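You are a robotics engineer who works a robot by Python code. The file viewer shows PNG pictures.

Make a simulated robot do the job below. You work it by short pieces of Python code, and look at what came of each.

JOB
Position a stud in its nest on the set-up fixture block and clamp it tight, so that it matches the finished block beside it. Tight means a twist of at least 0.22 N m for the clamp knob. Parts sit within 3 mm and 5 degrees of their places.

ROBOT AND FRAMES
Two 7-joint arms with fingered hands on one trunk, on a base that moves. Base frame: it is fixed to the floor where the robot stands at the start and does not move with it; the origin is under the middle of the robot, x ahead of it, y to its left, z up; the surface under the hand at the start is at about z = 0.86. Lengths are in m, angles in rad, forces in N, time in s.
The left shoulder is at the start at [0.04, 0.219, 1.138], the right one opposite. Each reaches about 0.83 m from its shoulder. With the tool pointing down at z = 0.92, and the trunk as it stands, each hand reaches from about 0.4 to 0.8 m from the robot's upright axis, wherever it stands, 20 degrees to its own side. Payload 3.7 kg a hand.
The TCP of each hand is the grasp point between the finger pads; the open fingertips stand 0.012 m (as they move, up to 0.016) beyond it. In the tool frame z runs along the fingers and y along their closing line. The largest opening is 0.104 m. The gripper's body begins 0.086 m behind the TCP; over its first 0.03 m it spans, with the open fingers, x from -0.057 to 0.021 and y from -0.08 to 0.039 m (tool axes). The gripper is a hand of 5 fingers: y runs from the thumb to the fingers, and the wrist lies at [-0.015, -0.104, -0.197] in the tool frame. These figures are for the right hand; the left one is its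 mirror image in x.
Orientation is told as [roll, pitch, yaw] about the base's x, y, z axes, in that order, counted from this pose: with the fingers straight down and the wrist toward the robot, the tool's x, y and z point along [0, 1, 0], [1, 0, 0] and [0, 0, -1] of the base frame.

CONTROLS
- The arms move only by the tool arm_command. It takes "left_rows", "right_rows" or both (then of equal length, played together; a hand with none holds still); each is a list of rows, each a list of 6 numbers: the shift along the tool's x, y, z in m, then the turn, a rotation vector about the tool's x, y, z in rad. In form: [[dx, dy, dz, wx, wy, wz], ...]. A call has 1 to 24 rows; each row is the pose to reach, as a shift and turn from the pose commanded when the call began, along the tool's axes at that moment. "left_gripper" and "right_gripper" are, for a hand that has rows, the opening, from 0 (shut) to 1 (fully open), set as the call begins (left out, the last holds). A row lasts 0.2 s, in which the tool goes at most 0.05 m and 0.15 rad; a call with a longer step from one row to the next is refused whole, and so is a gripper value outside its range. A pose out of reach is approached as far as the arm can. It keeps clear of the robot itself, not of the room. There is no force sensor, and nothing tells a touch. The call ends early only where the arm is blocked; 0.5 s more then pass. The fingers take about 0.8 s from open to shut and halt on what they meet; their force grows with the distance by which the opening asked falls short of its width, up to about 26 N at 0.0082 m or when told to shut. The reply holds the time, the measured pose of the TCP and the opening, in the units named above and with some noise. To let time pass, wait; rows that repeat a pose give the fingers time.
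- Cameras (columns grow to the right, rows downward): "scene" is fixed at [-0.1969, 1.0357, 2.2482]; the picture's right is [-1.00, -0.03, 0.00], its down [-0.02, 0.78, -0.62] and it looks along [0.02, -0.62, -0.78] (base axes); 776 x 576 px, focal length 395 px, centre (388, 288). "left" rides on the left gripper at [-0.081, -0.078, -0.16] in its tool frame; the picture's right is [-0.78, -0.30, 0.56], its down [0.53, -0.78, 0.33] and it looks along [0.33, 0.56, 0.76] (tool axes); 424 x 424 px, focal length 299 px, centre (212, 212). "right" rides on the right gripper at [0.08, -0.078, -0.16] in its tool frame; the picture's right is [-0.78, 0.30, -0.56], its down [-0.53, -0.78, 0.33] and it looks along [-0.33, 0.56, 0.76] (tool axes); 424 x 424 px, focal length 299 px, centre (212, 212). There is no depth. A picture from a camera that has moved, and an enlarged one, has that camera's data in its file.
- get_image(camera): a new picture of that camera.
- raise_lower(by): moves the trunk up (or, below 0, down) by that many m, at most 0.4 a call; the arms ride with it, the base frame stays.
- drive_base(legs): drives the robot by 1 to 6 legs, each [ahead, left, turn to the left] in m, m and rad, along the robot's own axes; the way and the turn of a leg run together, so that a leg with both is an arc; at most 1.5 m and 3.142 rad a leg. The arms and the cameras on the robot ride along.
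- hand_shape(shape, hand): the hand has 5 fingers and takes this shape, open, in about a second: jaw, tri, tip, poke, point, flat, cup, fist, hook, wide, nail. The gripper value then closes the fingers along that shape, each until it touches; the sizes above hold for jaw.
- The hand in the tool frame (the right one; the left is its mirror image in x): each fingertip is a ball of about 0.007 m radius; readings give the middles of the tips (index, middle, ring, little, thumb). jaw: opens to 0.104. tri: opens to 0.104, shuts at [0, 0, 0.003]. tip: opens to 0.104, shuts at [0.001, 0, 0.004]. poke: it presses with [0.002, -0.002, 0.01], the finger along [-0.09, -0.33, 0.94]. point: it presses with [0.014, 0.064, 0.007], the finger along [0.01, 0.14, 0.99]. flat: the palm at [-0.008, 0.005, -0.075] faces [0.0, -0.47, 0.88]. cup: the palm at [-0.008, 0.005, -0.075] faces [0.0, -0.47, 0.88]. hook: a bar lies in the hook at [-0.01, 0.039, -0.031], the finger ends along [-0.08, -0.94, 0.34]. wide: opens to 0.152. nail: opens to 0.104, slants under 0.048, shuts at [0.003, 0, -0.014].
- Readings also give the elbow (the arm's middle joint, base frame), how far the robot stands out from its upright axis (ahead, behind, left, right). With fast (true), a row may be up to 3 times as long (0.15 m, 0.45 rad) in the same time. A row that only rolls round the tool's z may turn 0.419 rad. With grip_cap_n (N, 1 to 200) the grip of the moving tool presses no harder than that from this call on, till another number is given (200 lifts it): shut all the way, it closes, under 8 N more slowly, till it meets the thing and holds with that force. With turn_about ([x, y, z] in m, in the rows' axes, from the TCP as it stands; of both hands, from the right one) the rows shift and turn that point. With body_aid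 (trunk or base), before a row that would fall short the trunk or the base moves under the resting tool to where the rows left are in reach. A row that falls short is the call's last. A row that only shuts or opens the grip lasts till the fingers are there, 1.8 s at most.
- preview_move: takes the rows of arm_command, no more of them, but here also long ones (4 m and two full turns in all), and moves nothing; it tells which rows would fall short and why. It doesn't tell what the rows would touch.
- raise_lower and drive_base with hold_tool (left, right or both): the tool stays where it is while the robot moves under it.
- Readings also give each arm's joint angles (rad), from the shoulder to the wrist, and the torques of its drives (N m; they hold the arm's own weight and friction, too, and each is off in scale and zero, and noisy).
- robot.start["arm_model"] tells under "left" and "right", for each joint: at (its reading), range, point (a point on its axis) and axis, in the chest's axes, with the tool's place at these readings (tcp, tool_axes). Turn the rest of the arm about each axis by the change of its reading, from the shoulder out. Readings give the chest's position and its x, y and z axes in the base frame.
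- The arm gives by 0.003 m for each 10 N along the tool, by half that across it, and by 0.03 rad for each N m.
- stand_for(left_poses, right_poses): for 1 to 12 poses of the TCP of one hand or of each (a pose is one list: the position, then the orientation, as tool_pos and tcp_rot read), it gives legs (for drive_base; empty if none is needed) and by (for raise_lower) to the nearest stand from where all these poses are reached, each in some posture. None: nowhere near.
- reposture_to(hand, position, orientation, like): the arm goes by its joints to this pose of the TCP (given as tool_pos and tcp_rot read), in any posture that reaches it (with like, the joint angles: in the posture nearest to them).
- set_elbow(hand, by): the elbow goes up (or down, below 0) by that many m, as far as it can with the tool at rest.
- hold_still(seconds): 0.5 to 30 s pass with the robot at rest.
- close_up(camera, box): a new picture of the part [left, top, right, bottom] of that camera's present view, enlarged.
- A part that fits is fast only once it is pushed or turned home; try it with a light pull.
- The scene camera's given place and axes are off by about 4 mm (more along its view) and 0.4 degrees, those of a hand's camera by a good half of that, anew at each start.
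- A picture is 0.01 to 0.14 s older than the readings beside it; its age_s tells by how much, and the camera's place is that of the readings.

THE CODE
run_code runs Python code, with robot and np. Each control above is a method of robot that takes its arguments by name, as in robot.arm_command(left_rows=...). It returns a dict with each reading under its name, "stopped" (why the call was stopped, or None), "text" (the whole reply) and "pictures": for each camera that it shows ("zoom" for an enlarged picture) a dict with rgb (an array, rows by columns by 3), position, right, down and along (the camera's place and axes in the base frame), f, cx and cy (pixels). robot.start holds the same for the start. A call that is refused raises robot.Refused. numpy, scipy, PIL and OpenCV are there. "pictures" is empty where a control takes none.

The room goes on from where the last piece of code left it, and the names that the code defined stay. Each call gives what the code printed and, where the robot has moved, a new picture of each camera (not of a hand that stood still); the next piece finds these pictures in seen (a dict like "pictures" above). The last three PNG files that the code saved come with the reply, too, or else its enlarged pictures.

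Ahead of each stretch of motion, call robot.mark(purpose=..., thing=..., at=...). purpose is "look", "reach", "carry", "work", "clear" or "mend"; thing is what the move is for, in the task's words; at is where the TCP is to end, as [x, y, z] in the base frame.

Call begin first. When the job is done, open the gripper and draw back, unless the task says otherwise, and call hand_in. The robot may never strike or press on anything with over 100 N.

Request:
begin()

```text
The code runs in /workdir/runs/start0.
time: 0.0
left_tool_pos: [0.4374, 0.2084, 1.1917]
left_tcp_rot: [-0.002, 0.002, -0.003]
left_opening: 0.1037
left_shape: jaw
left_fingertips: [[-0.0061, 0.0589, 0.0037], [0.0107, 0.0598, 0.0039], [0.028, 0.0604, 0.0004], [0.0427, 0.0577, -0.0188], [-0.0002, -0.0574, 0.0021]]
left_joint angles: [1.749, 0.78, -0.86, 1.909, 1.361, -2.012, 0.965]
left_joint torques: [13.36, -1.72, 3.78, -0.81, -0.6, 0.39, 0.0]
left_elbow: [0.2716, 0.4298, 1.1924]
right_tool_pos: [0.4644, -0.1637, 1.1599]
right_tcp_rot: [0.001, 0.003, -0.003]
right_opening: 0.1036
right_shape: jaw
right_fingertips: [[0.0067, 0.0578, 0.0021], [-0.0106, 0.0591, 0.0041], [-0.0278, 0.0586, -0.0002], [-0.0431, 0.0571, -0.0184], [-0.0001, -0.0586, 0.0019]]
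right_joint angles: [1.861, 0.747, -1.164, 1.899, 1.37, -1.799, 1.079]
right_joint torques: [13.5, -0.96, 5.35, -2.35, -0.77, 0.34, -0.03]
right_elbow: [0.2723, -0.4194, 1.2143]
trunk travel left (down, up): [-0.375, 0.096]
robot x, y, heading: [-0.0006, -0.0002, 0.002]
stands out: [0.54, 0.359, 0.51, 0.494]
chest position: [0.0028, 0.0008, 1.1368]
chest axes: [[1.0, 0.0, -0.002], [0.0, 1.0, -0.0002], [0.002, 0.0002, 1.0]]
at 0 s; pictures: scene, right, left
```

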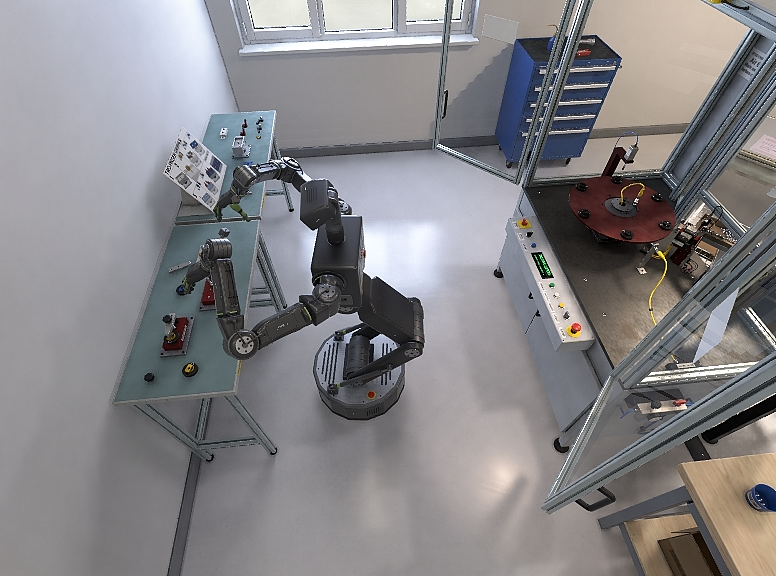

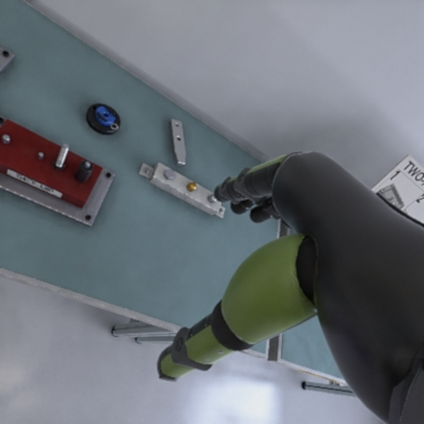

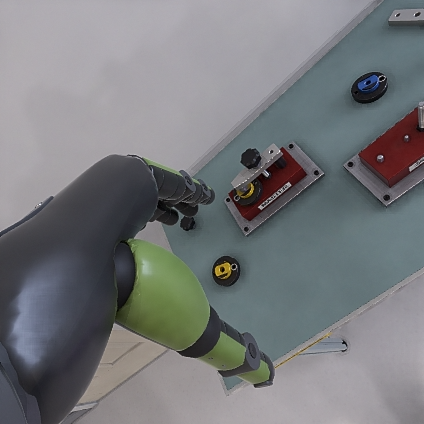

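```python
from PIL import Image
import numpy as np
def save(p,name,scale=1):
    im=Image.fromarray(p['rgb'].astype(np.uint8))
    if scale!=1: im=im.resize((int(im.width*scale),int(im.height*scale)),Image.LANCZOS)
    im.save(name)
print(robot.start.keys())
for k,v in robot.start['pictures'].items():
    print(k,{a:(b if a!='rgb' else b.shape) for a,b in v.items()})
z1=robot.close_up(camera='scene',box=[110,220,270,410])['pictures']['zoom']
z2=robot.close_up(camera='left',box=[205,125,345,265])['pictures']['zoom']
z3=robot.close_up(camera='right',box=[0,90,240,240])['pictures']['zoom']
for z in (z1,z2,z3): print({a:(b if a!='rgb' else b.shape) for a,b in z.items()})
save(z1,'z1.png');save(z2,'z2.png');save(z3,'z3.png')
print(robot.start['arm_model'])
```

```text
dict_keys(['stopped', 'text', 'time', 'left_tool_pos', 'left_tcp_rot', 'left_opening', 'left_shape', 'left_fingertips', 'left_joint angles', 'left_joint torques', 'left_elbow', 'right_tool_pos', 'right_tcp_rot', 'right_opening', 'right_shape', 'right_fingertips', 'right_joint angles', 'right_joint torques', 'right_elbow', 'trunk travel left (down, up)', 'robot x, y, heading', 'stands out', 'chest position', 'chest axes', 'pictures', 'arm_model'])
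scene {'position': array([-0.1969,  1.0357,  2.2482]), 'right': array([-0.9996, -0.0265,  0.    ]), 'down': array([-0.0207,  0.7815, -0.6236]), 'along': array([ 0.0165, -0.6234, -0.7818]), 'f': 395.0, 'cx': 388.0, 'cy': 288.0, 'age_s': 0.044, 'rgb': (576, 776, 3)}
right {'position': array([ 0.3873, -0.0818,  1.3189]), 'right': array([ 0.2953, -0.7773,  0.5554]), 'down': array([-0.7782, -0.5331, -0.3323]), 'along': array([ 0.5543, -0.3341, -0.7624]), 'f': 299.0, 'cx': 212.0, 'cy': 212.0, 'age_s': 0.03, 'rgb': (424, 424, 3)}
left {'position': array([0.3625, 0.1277, 1.3503]), 'right': array([-0.2981, -0.777 , -0.5544]), 'down': array([-0.7772,  0.5348, -0.3316]), 'along': array([ 0.5541,  0.332 , -0.7633]), 'f': 299.0, 'cx': 212.0, 'cy': 212.0, 'age_s': 0.031, 'rgb': (424, 424, 3)}
{'position': array([-0.1969,  1.0357,  2.2482]), 'right': array([-0.9996, -0.0265,  0.    ]), 'down': array([-0.0207,  0.7815, -0.6236]), 'along': array([ 0.0165, -0.6234, -0.7818]), 'f': 1197.6, 'cx': 988.3, 'cy': 206.1, 'age_s': 0.044, 'rgb': (576, 776, 3)}
{'position': array([0.3625, 0.1277, 1.3503]), 'right': array([-0.2981, -0.777 , -0.5544]), 'down': array([-0.7772,  0.5348, -0.3316]), 'along': array([ 0.5541,  0.332 , -0.7633]), 'f': 905.5, 'cx': 21.2, 'cy': 263.5, 'age_s': 0.031, 'rgb': (424, 424, 3)}
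{'position': array([ 0.3873, -0.0818,  1.3189]), 'right': array([ 0.2953, -0.7773,  0.5554]), 'down': array([-0.7782, -0.5331, -0.3323]), 'along': array([ 0.5543, -0.3341, -0.7624]), 'f': 528.2, 'cx': 374.5, 'cy': 295.0, 'age_s': 0.03, 'rgb': (424, 424, 3)}
{'left': {'at': [1.74865, 0.78016, -0.86115, 1.91009, 1.36205, -2.01184, 0.96499], 'range': [[-1.15192, 2.96706], [-0.40143, 2.56563], [-2.56563, 2.56563], [0.03491, 2.51327], [-2.86234, 2.86234], [-2.00713, 2.00713], [-3.00197, 3.00197]], 'point': [[0.0377, 0.1504, 0.0007], [0.0377, 0.219, 0.0007], [0.1043, 0.2859, 0.0128], [0.2677, 0.4313, 0.0558], [0.2979, 0.3714, 0.1242], [0.3283, 0.2235, 0.254], [0.3614, 0.2234, 0.2102]], 'axis': [[0.0, -1.0, -0.0002], [-0.1789, -0.0002, 0.9839], [-0.6993, -0.7034, -0.1273], [0.5866, -0.463, -0.6644], [-0.1524, 0.7426, -0.6521], [-0.6566, -0.5693, -0.4948], [-0.603, 0.002, 0.7978]], 'slides': [False, False, False, False, False, False, False], 'tcp': [0.433, 0.2081, 0.057], 'tool_axes': [[0.0014, 1.0, -0.0014], [1.0, -0.0014, 0.0014], [0.0014, -0.0014, -1.0]]}, 'right': {'at': [1.86087, 0.7463, -1.16466, 1.89892, 1.37096, -1.79996, 1.07792], 'range': [[-1.15192, 2.96706], [-0.40143, 2.56563], [-2.56563, 2.56563], [0.03491, 2.51327], [-2.86234, 2.86234], [-2.00713, 2.00713], [-3.00197, 3.00197]], 'point': [[0.0377, -0.1508, 0.0006], [0.0377, -0.2193, 0.0006], [0.1047, -0.2839, 0.0207], [0.2704, -0.4212, 0.0788], [0.3085, -0.3494, 0.1295], [0.3546, -0.1788, 0.2212], [0.3878, -0.1788, 0.1773]], 'axis': [[0.0, -1.0, -0.0002], [0.288, 0.0002, -0.9576], [0.7031, -0.679, 0.2113], [-0.5214, -0.2902, 0.8024], [0.2312, 0.8572, 0.4602], [0.7015, -0.4747, 0.5316], [0.604, -0.0001, -0.797]], 'slides': [False, False, False, False, False, False, False], 'tcp': [0.4596, -0.1637, 0.0242], 'tool_axes':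 [[0.0013, 1.0, 0.0009], [1.0, -0.0013, 0.0027], [0.0027, 0.0009, -1.0]]}}
at 0 s; pictures: z1.png, z2.png, z3.png
```

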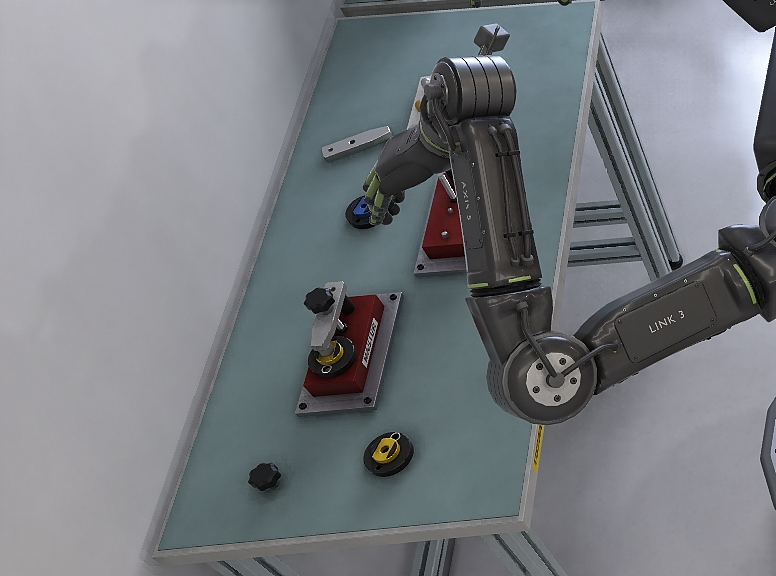

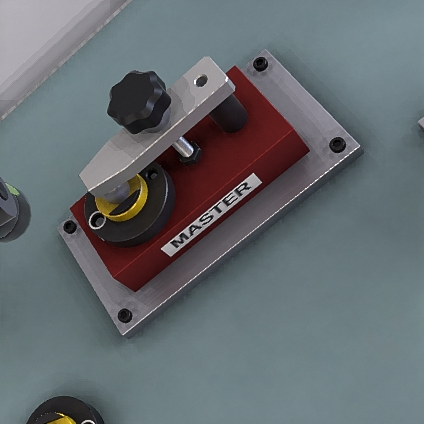

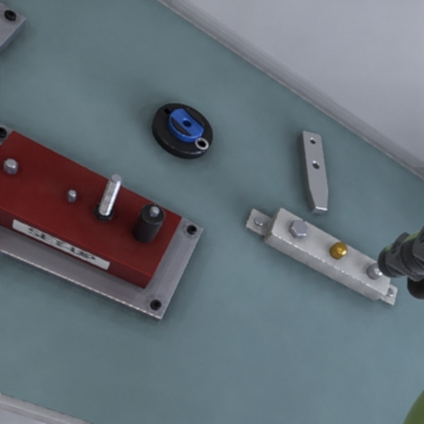

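```python
def cu(cam,box,name,scale=2):
    z=robot.close_up(camera=cam,box=box)['pictures']['zoom']
    save(z,name,scale); return z
a1=cu('left',[222,138,292,208],'a1.png')
a2=cu('right',[135,140,230,235],'a2.png')
a3=cu('scene',[150,305,205,360],'a3.png',1.3)
```

```text
at 0 s; pictures: a1.png, a2.png, a3.png
```

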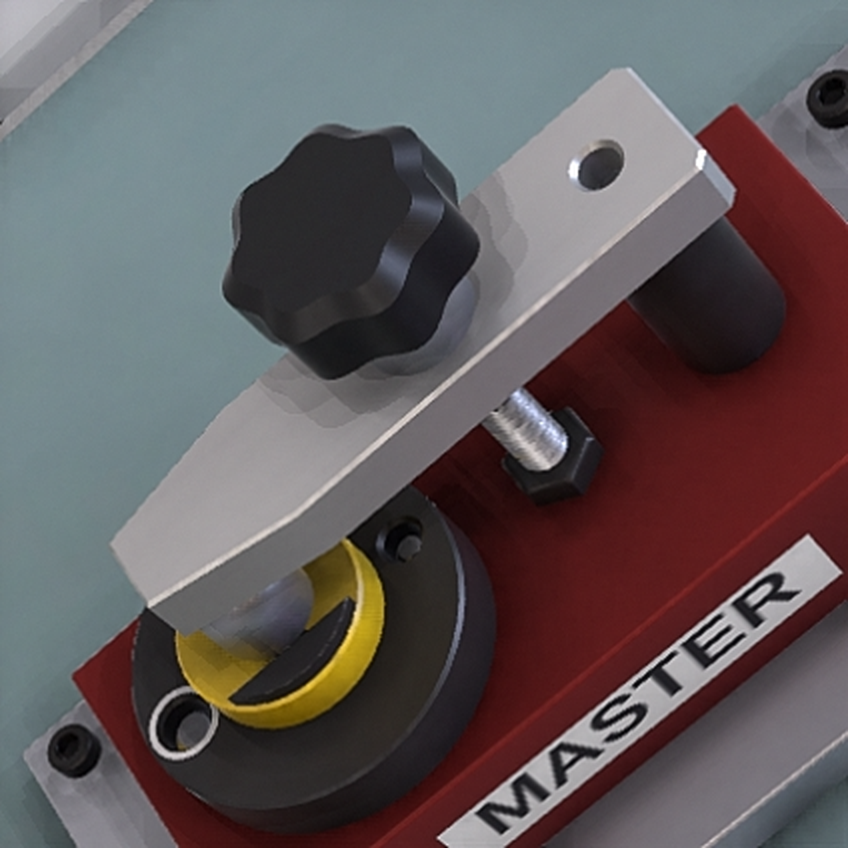

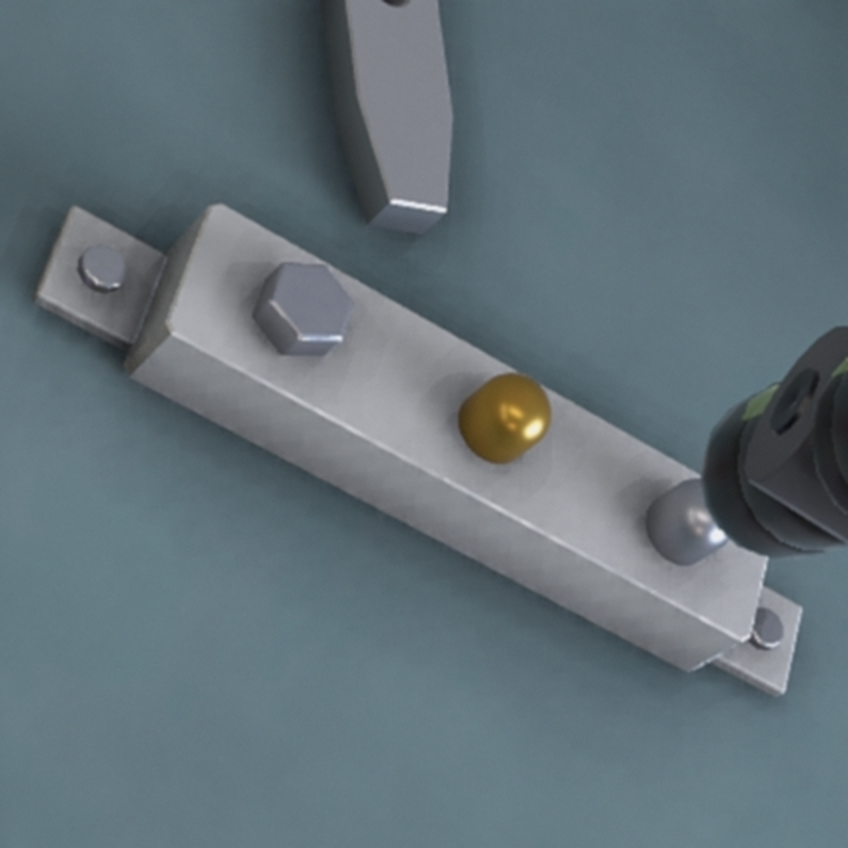

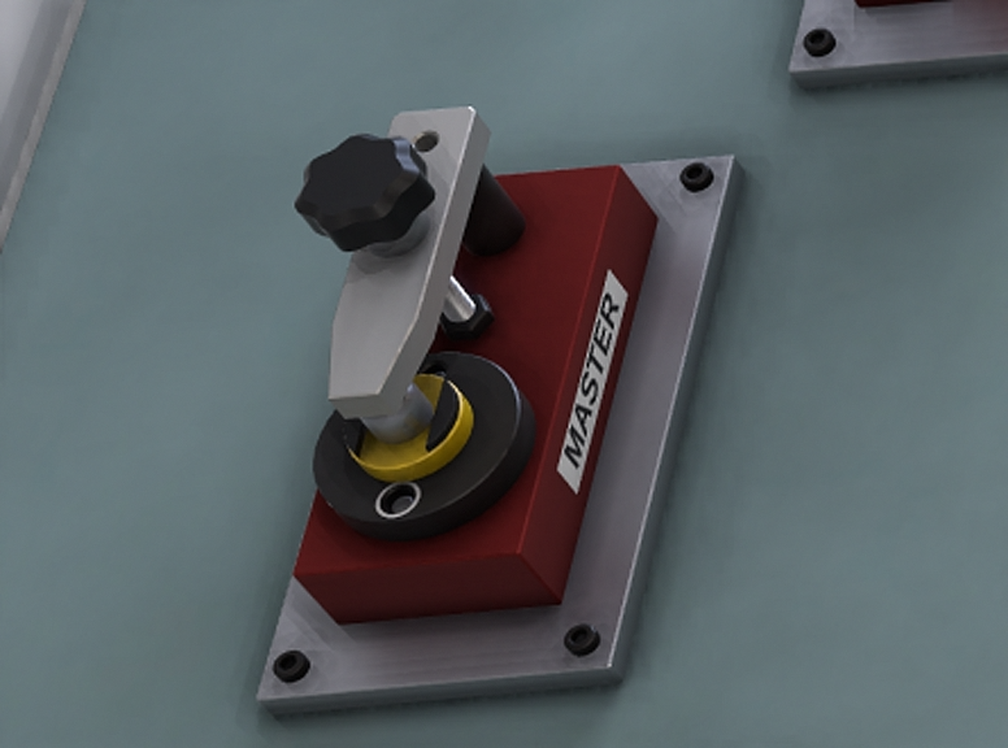

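```python
b1=cu('left',[195,240,255,300],'b1.png')
b2=cu('scene',[138,352,204,392],'b2.png',1.3)
b3=cu('right',[0,110,120,230],'b3.png')
```

```text
at 0 s; pictures: b1.png, b2.png, b3.png
```

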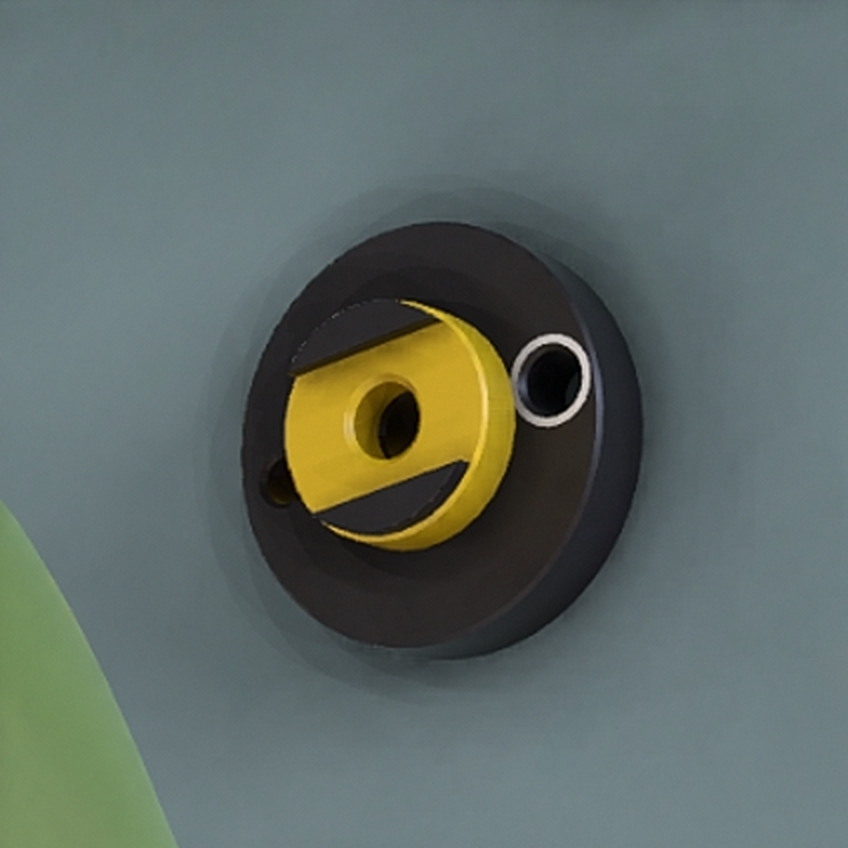

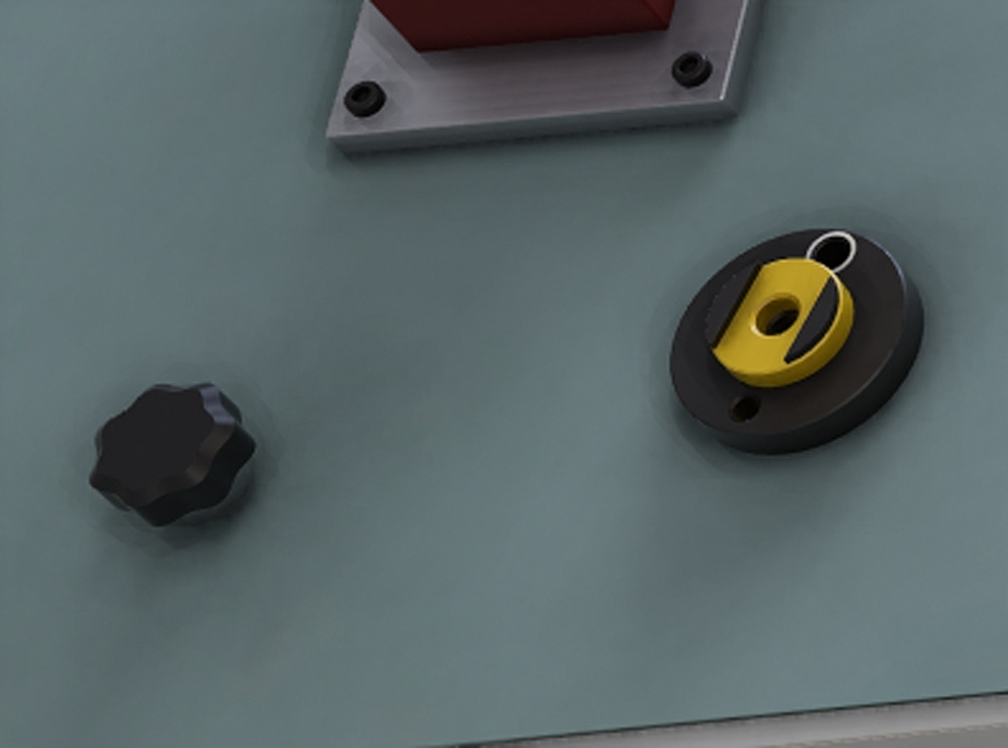

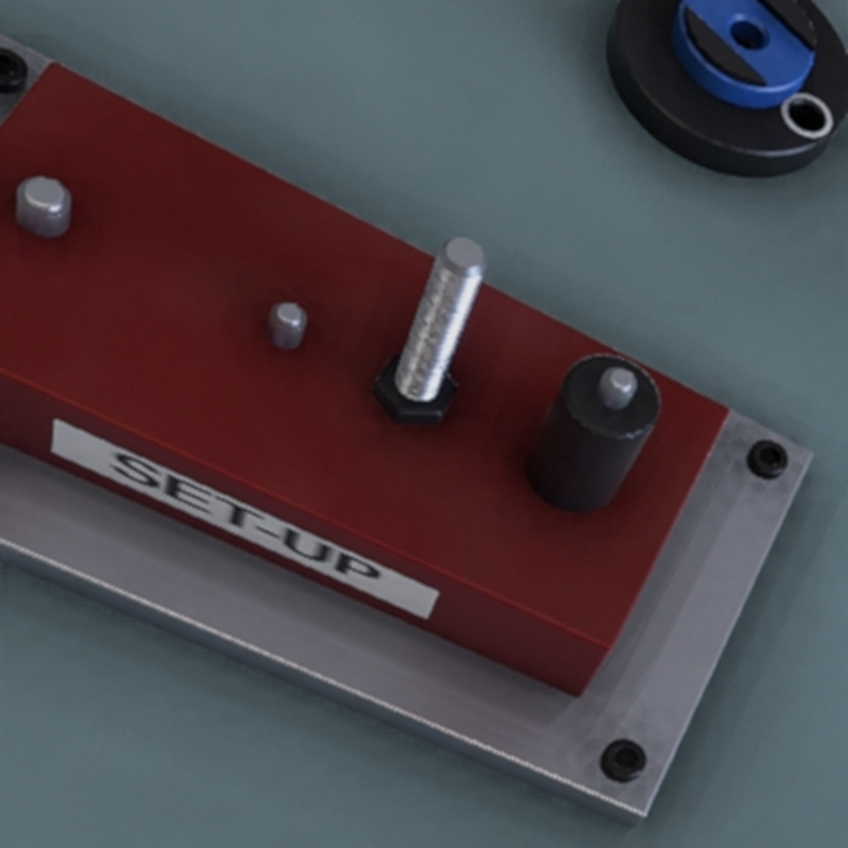

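```python
c1=cu('left',[165,200,215,250],'c1.png')
c2=cu('left',[334,110,424,210],'c2.png')
c3=cu('right',[148,112,208,172],'c3.png')
```

```text
at 0 s; pictures: c1.png, c2.png, c3.png
```

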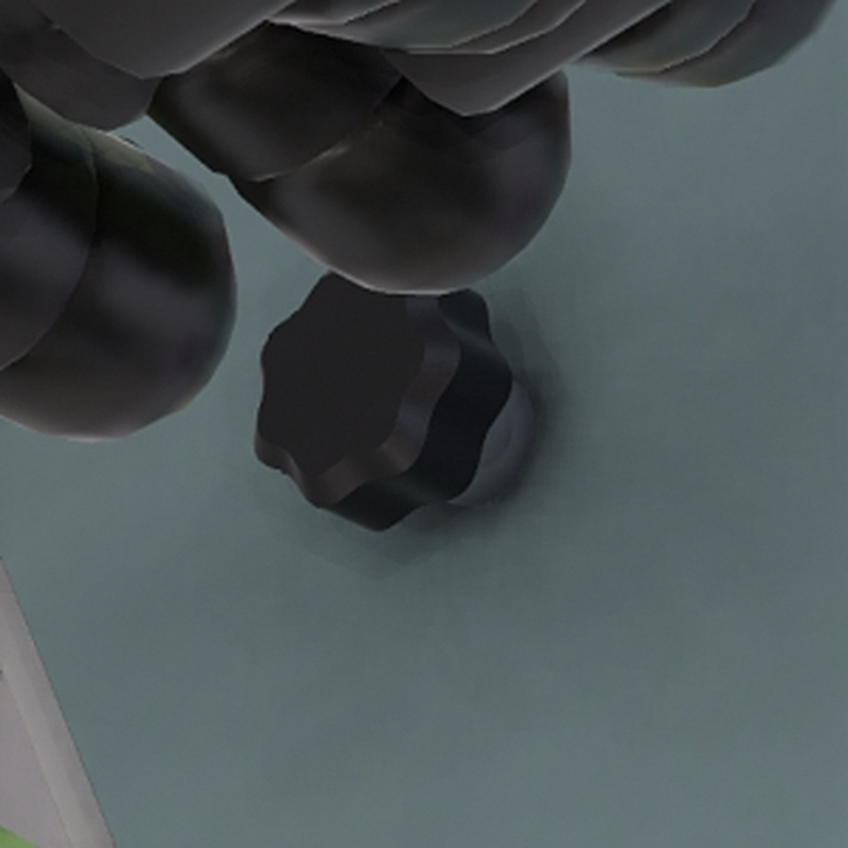

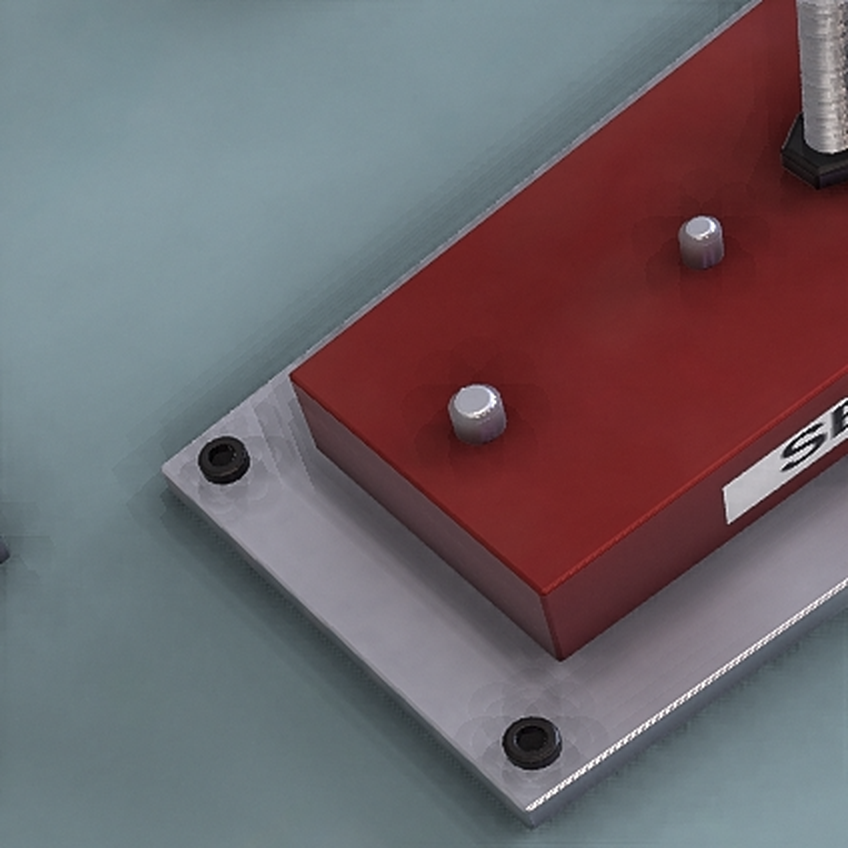

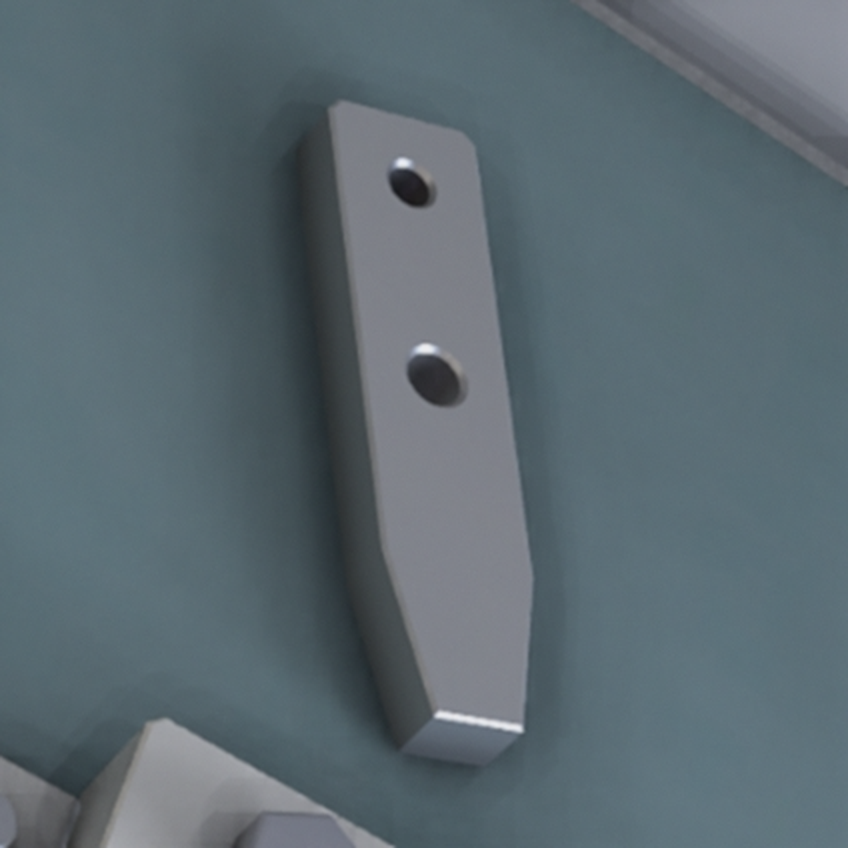

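```python
def ray(p,u,v,s=1):
    d=p['along']+p['right']*(u/s-p['cx'])/p['f']+p['down']*(v/s-p['cy'])/p['f']
    return np.array(p['position']),d/np.linalg.norm(d)
def tri(*rs):
    A=np.zeros((3,3));b=np.zeros(3)
    for o,d in rs:
        M=np.eye(3)-np.outer(d,d);A+=M;b+=M@o
    x=np.linalg.solve(A,b)
    return x,[float(np.linalg.norm((np.eye(3)-np.outer(d,d))@(x-o))) for o,d in rs]
def onz(r,z):
    o,d=r; return o+d*(z-o[2])/d[2]
def proj(p,X,s=1):
    v=np.array(X)-p['position']; z=v@p['along']
    return np.array([(p['cx']+p['f']*(v@p['right'])/z)*s,(p['cy']+p['f']*(v@p['down'])/z)*s])
np.set_printoptions(precision=4,suppress=True,linewidth=150)
print('big pin',tri(ray(c2,476,399,2),ray(b3,44,191,2)))
print('small pin',tri(ray(c2,700,228,2),ray(b3,288,312,2)))
print('block corner far-left',tri(ray(c2,291,376,2),ray(b3,53,63,2)))
print('screw far-left',tri(ray(c2,222,457,2),ray(b3,5,68,2)))
print('nest centre',tri(ray(b1,383,418,2),ray(b2,777,315,1.3)))
print('nest ring',tri(ray(b1,552,380,2),ray(b2,832,252,1.3)))
print('nest small',tri(ray(b1,283,482,2),ray(b2,745,408,1.3)))
print('knob top',tri(ray(c1,345,378,2),ray(b2,157,441,1.3)))
print('M knob top',tri(ray(a1,326,222,2),ray(a3,360,177,1.3)))
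print('M heel hole',tri(ray(a1,597,166,2),ray(a3,426,140,1.3)))
print('M ring',tri(ray(a1,184,723,2),ray(a3,398,499,1.3)))
print('M strap nose c1',tri(ray(a1,113,545,2),ray(a3,329,398,1.3)))
print('M strap nose c2',tri(ray(a1,150,603,2),ray(a3,379,395,1.3)))
print('M screw',tri(ray(a1,71,748,2),ray(a3,290,663,1.3)))
print('M screw',tri(ray(a1,833,94,2),ray(a3,690,175,1.3)))
print('M blockcorner',tri(ray(a1,75,677,2),ray(a3,295,575,1.3)))
d1=cu('left',[354,0,424,70],'d1.png')
d2=cu('left',[340,55,400,115],'d2.png')
d3=cu('right',[72,88,132,148],'d3.png')
```

```text
big pin (array([0.5875, 0.0422, 0.9245]), [0.0024529702607580524, 0.0024529702607581625])
small pin (array([0.5928, 0.0012, 0.9239]), [0.0024220907418391244, 0.0024220907418390936])
block corner far-left (array([0.6162, 0.0595, 0.914 ]), [0.0024655889247846095, 0.0024655889247845544])
screw far-left (array([0.6245, 0.0734, 0.8878]), [0.002503648460852468, 0.00250364846085269])
nest centre (array([0.5816, 0.3551, 0.8794]), [0.0003997139164369206, 0.00039971391643680914])
nest ring (array([0.5776, 0.3338, 0.8721]), [0.00017799903887188843, 0.0001779990388717713])
nest small (array([0.5852, 0.3765, 0.8712]), [0.00010925146504305525, 0.00010925146504294335])
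knob top (array([0.7172, 0.3963, 0.8862]), [0.00018492120217146148, 0.00018492120217168502])
M knob top (array([0.6835, 0.1938, 0.9772]), [0.00012692309370156002, 0.0001269230937015005])
M heel hole (array([0.6874, 0.1625, 0.9496]), [0.00078773399577574, 0.0007877339957759676])
M ring (array([0.6756, 0.2607, 0.9119]), [0.00044722804065066565, 0.0004472280406505632])
M strap nose c1 (array([0.6845, 0.2488, 0.9465]), [0.0006226046666331532, 0.0006226046666332924])
M strap nose c2 (array([0.6712, 0.2473, 0.9467]), [0.00014179855359410627, 0.00014179855359400598])
M screw (array([0.7126, 0.2927, 0.8723]), [0.00026505279692820235, 0.00026505279692800465])
M screw (array([0.6574, 0.1373, 0.9226]), [0.029360035173865543, 0.029360035173865515])
M blockcorner (array([0.705 , 0.2783, 0.8981]), [0.0002934980463613831, 0.000293498046361522])
at 0 s; pictures: d1.png, d2.png, d3.png
```

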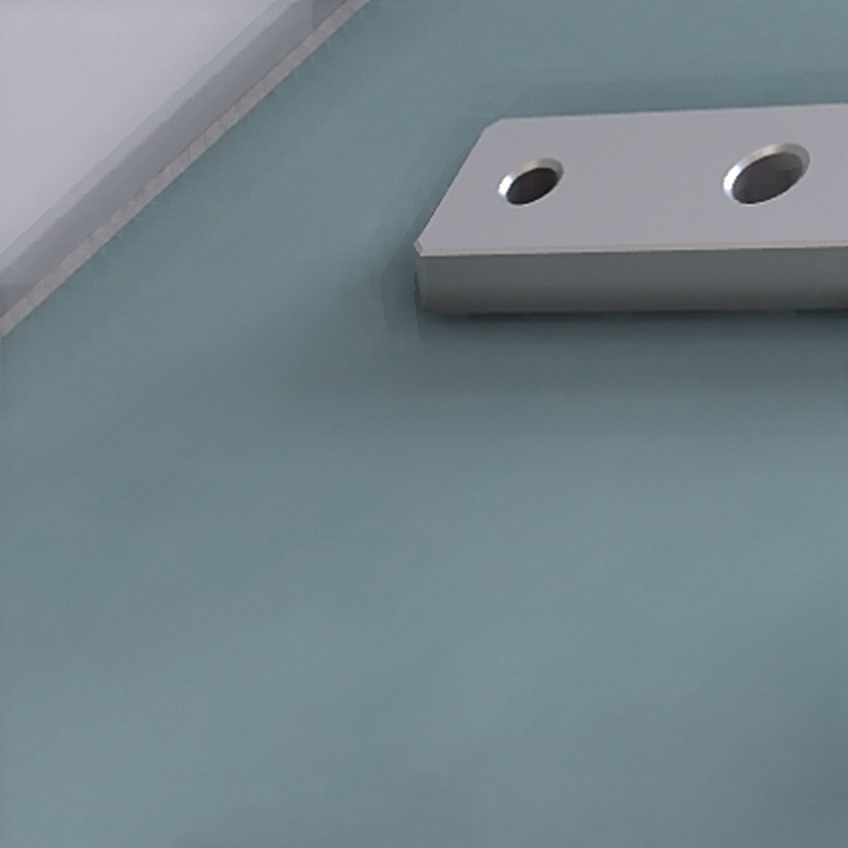

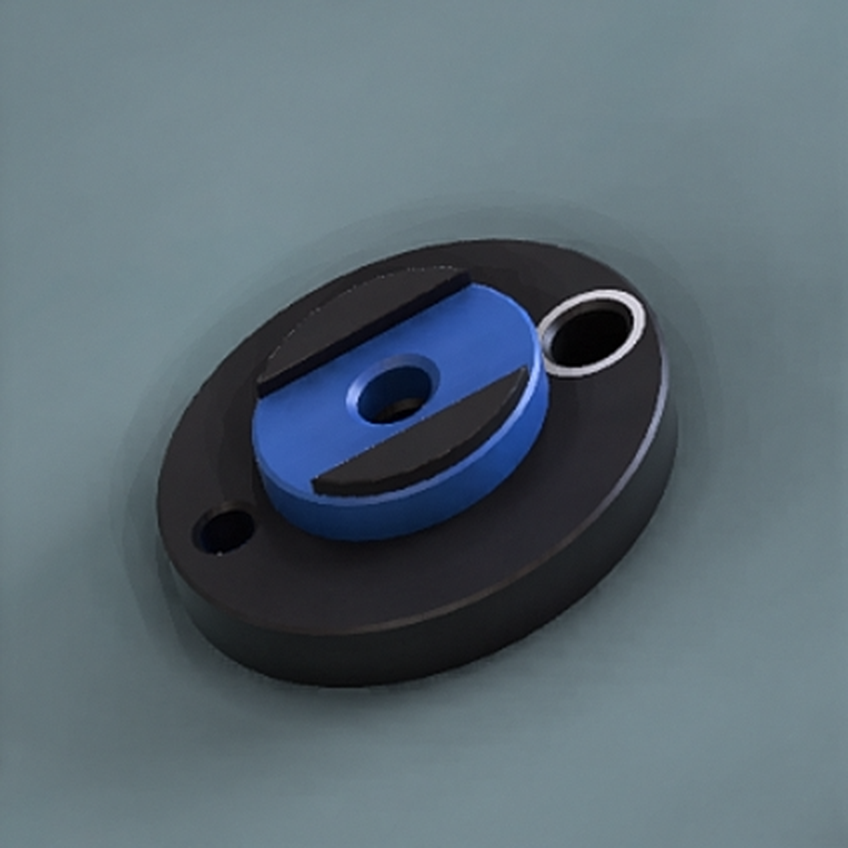

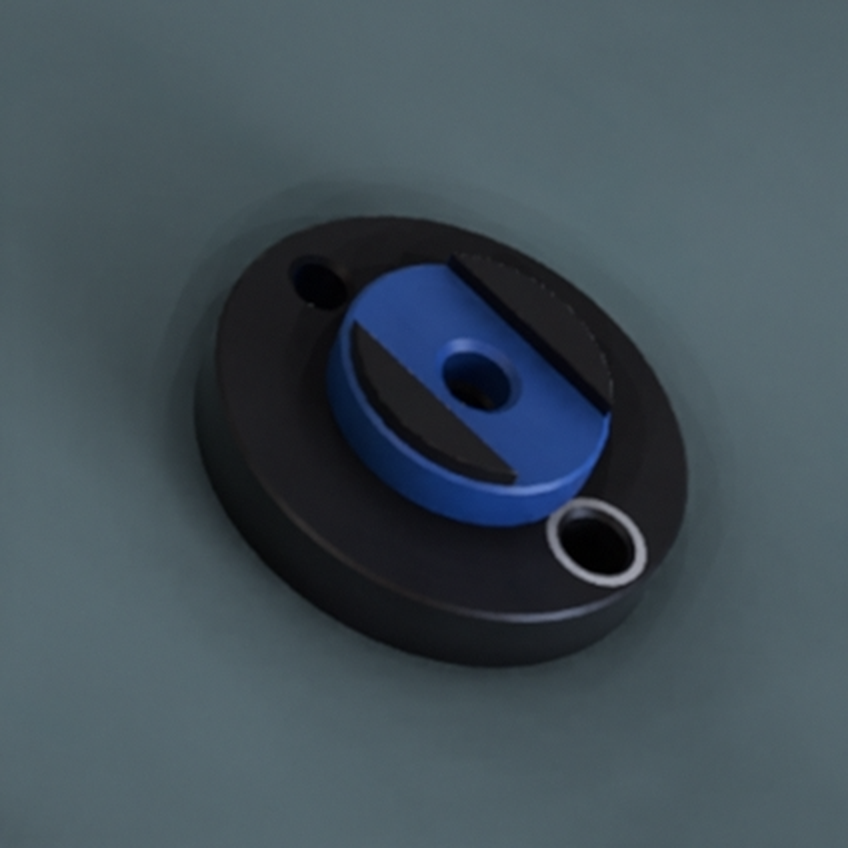

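```python
from scipy.spatial.transform import Rotation as Rot
from scipy.optimize import least_squares
R0=np.array([[0,1,0],[1,0,0],[0,0,-1.]]).T
def Rrpy(rpy): return Rot.from_euler('xyz',rpy).as_matrix()@R0
def Ryaw(deg): return Rrpy([0,0,np.radians(deg)])
AM=robot.start['arm_model']
def rodr(a,t):
    K=np.array([[0,-a[2],a[1]],[a[2],0,-a[0]],[-a[1],a[0],0]])
    return np.eye(3)+np.sin(t)*K+(1-np.cos(t))*K@K
def fk(h,q,full=False):
    m=AM[h];R=np.eye(3);t=np.zeros(3);pts=[];axs=[]
    for i in range(7):
        a=np.array(m['axis'][i]);a/=np.linalg.norm(a);p=np.array(m['point'][i])
        pts.append(R@p+t);axs.append(R@a)
        Ri=rodr(a,q[i]-m['at'][i]);ti=p-Ri@p
        t=R@ti+t;R=R@Ri
    P=R@np.array(m['tcp'])+t;RR=R@np.array(m['tool_axes']).T
    return (P,RR,np.array(pts),np.array(axs)) if full else (P,RR)
def ik(h,P,R,q0,chest,it=60):
    q=np.array(q0,float);rg=np.array(AM[h]['range']);lo=rg[:,0]+0.03;hi=rg[:,1]-0.03
    Pt=np.array(P)-chest
    for k in range(it):
        p,r,pts,axs=fk(h,q,True)
        e=np.r_[Pt-p,0.3*Rot.from_matrix(R@r.T).as_rotvec()]
        if np.linalg.norm(e)<2e-4: break
        J=np.vstack([np.cross(axs,p-pts).T,0.3*axs.T])
        w=np.ones(7)
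        for _ in range(3):
            Jw=J*w
            dq=w*(Jw.T@np.linalg.solve(Jw@Jw.T+1e-4*np.eye(6),e))
            bad=((q+dq>hi)&(dq>0))|((q+dq<lo)&(dq<0))
            if not (bad&(w>0.1)).any(): break
            w[bad]=0.01
        dq*=min(1,0.25/np.abs(dq).max())
        q=np.clip(q+dq,lo,hi)
    return q,np.linalg.norm(e)
def yawrange(h,P,chest):
    y0=-30 if h=='left' else 30
    q,e=ik(h,P,Ryaw(0),AM[h]['at'],chest,200)
    if e>1e-3: return None
    out=[]
    for s in (-1,1):
        qq=q.copy();y=0
        while abs(y)<220:
            q2,e=ik(h,P,Ryaw(y+5*s),qq,chest)
            if e>1e-3: break
            qq=q2;y+=5*s
        out.append(y)
    return out
print('strap holes',onz(ray(c3,412,182,2),0.872),onz(ray(c3,437,375,2),0.872),onz(ray(c3,480,720,2),0.872))
print('strap holes L',onz(ray(d1,531,180,2),0.872),onz(ray(d1,766,173,2),0.872))
print('studs',[onz(ray(a2,u,v,2),0.895) for u,v in [(310,302),(508,412),(695,515)]])
print('pins L',onz(ray(c2,476,399,2),0.908),onz(ray(c2,700,228,2),0.908))
print('pins R',onz(ray(b3,44,191,2),0.908),onz(ray(b3,288,312,2),0.908),onz(ray(b3,463,255,2),0.96),onz(ray(b3,620,378,2),0.943))
sc=robot.start['pictures']['scene']
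print('table edge',onz(ray(z1,530,528),0.86),onz(ray(z1,601,3),0.86),onz(ray(z1,153,555),0.86))
print('feet',onz(ray(sc,273,452),0),onz(ray(sc,209,459),0),onz(ray(sc,285,306),0),onz(ray(sc,316,372),0.2))
for dx in (0,0.1,0.15,0.2):
  for dz in (0,0.09):
    ch=np.array([dx,0,1.137+dz])
    print(dx,dz,'nest',yawrange('left',[0.582,0.355,0.872],ch),'blockL',yawrange('left',[0.60,0.02,0.912],ch),'knobL',yawrange('left',[0.717,0.396,0.885],ch),'postL',yawrange('left',[0.60,-0.02,0.975],ch),'strapR',yawrange('right',[0.72,-0.09,0.872],ch),'strapL',yawrange('left',[0.72,-0.09,0.872],ch))
```

```text
strap holes [ 0.8442 -0.1357  0.872 ] [ 0.8165 -0.1523  0.872 ] [ 0.769  -0.1804  0.872 ]
strap holes L [ 0.8365 -0.1432  0.872 ] [ 0.8092 -0.1594  0.872 ]
studs [array([ 0.7121, -0.1647,  0.895 ]), array([ 0.7181, -0.2114,  0.895 ]), array([ 0.7244, -0.2587,  0.895 ])]
pins L [0.5934 0.0391 0.908 ] [ 0.5985 -0.0032  0.908 ]
pins R [0.5988 0.0477 0.908 ] [0.6039 0.0048 0.908 ] [ 0.6043 -0.0205  0.96  ] [ 0.6105 -0.0516  0.943 ]
table edge [0.3784 0.4462 0.86  ] [ 0.508  -0.4989  0.86  ] [0.8227 0.4922 0.86  ]
feet [0.4489 0.4066 0.    ] [0.7875 0.452  0.    ] [ 0.5695 -0.5761  0.    ] [0.2383 0.0224 0.2   ]
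0 0 nest [-85, 130] blockL [-100, 80] knobL [0, 45] postL [-100, 65] strapR [-30, 35] strapL None
0 0.09 nest [-75, 120] blockL [-95, 70] knobL None postL [-95, 65] strapR [-5, 10] strapL None
0.1 0 nest [-185, 150] blockL [-185, 130] knobL [-60, 110] postL [-160, 105] strapR [-85, 95] strapL [-75, 30]
0.1 0.09 nest [-180, 145] blockL [-170, 130] knobL [-50, 100] postL [-160, 110] strapR [-75, 85] strapL [-65, 20]
0.15 0 nest [-200, 125] blockL [-220, 120] knobL [-85, 140] postL [-220, 120] strapR [-115, 125] strapL [-100, 45]
0.15 0.09 nest [-195, 130] blockL [-220, 95] knobL [-75, 130] postL [-220, 110] strapR [-100, 115] strapL [-90, 40]
0.2 0 nest [-210, 115] blockL [-220, 110] knobL [-125, 180] postL [-220, 110] strapR [-135, 195] strapL [-125, 60]
0.2 0.09 nest [-210, 120] blockL [-220, 75] knobL [-110, 165] postL [-220, 95] strapR [-140, 155] strapL [-115, 50]
at 0 s; pictures: none, as the robot has not moved
```

```python
e1=cu('scene',[180,250,430,480],'e1.png',1.3)
e2=cu('scene',[150,110,380,300],'e2.png',1.3)
e3=cu('right',[0,0,424,424],'e3.png')
rp=robot.start['pictures']['right']; lp=robot.start['pictures']['left']
print('back edge L',onz(ray(d1,0,338,2),0.86),onz(ray(d1,370,0,2),0.86),onz(ray(a1,0,140,2),0.86))
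print('back edge R',onz(ray(c3,570,0,2),0.86),onz(ray(c3,848,187,2),0.86))
def reach_ok(h,P,yaws,st,q0=None):
    # st=(x,y,heading deg,dz)
    c,s=np.cos(np.radians(st[2])),np.sin(np.radians(st[2]))
    Rb=np.array([[c,-s,0],[s,c,0],[0,0,1]])
    Pl=Rb.T@(np.array(P)-[st[0],st[1],0]);ch=np.array([0.002,0,1.137+st[3]])
    r=yawrange(h,Pl,ch)
    return None if r is None else [r[0]+st[2],r[1]+st[2]]
for st in [(0.2,0,0,0),(0.23,0,0,0),(0.23,-0.05,0,0),(0.23,0,8,0),(0.22,0,8,-0.04),(0.22,-0.05,-8,0)]:
    print(st,'nest',reach_ok('left',[0.582,0.355,0.872],0,st),'blockL',reach_ok('left',[0.60,0.02,0.912],0,st),'knobL',reach_ok('left',[0.717,0.396,0.885],0,st),'postL',reach_ok('left',[0.60,-0.02,0.975],0,st),'strapR',reach_ok('right',[0.805,-0.16,0.872],0,st),'strapL',reach_ok('left',[0.805,-0.16,0.872],0,st),'postR',reach_ok('right',[0.60,-0.02,0.95],0,st))
```

```text
back edge L [ 0.8937 -0.0907  0.86  ] [ 0.902  -0.1588  0.86  ] [0.8486 0.2614 0.86  ]
back edge R [ 0.9096 -0.144   0.86  ] [ 0.9163 -0.1969  0.86  ]
(0.2, 0, 0, 0) nest [-210, 115] blockL [-220, 110] knobL [-130, 180] postL [-220, 110] strapR [-105, 105] strapL [-65, 0] postR [-115, 220]
(0.23, 0, 0, 0) nest [-220, 110] blockL [-220, 65] knobL [-175, 160] postL [-220, 105] strapR [-125, 125] strapL [-85, 10] postR [-115, 220]
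(0.23, -0.05, 0, 0) nest [-205, 125] blockL [-220, 70] knobL [-150, 175] postL [-220, 120] strapR [-115, 125] strapL [-95, 35] postR [-95, 220]
(0.23, 0, 8, 0) nest [-212, 113] blockL [-212, 98] knobL [-132, 178] postL [-212, 93] strapR [-152, 158] strapL None postR [-107, 228]
(0.22, 0, 8, -0.04) nest [-212, 118] blockL [-212, 103] knobL [-122, 168] postL [-212, 103] strapR [-142, 143] strapL None postR [-112, 228]
(0.22, -0.05, -8, 0) nest [-203, 122] blockL [-228, 62] knobL [-163, 167] postL [-228, 107] strapR [-88, 97] strapL [-108, 57] postR [-88, 212]
at 0 s; pictures: e1.png, e2.png, e3.png
```

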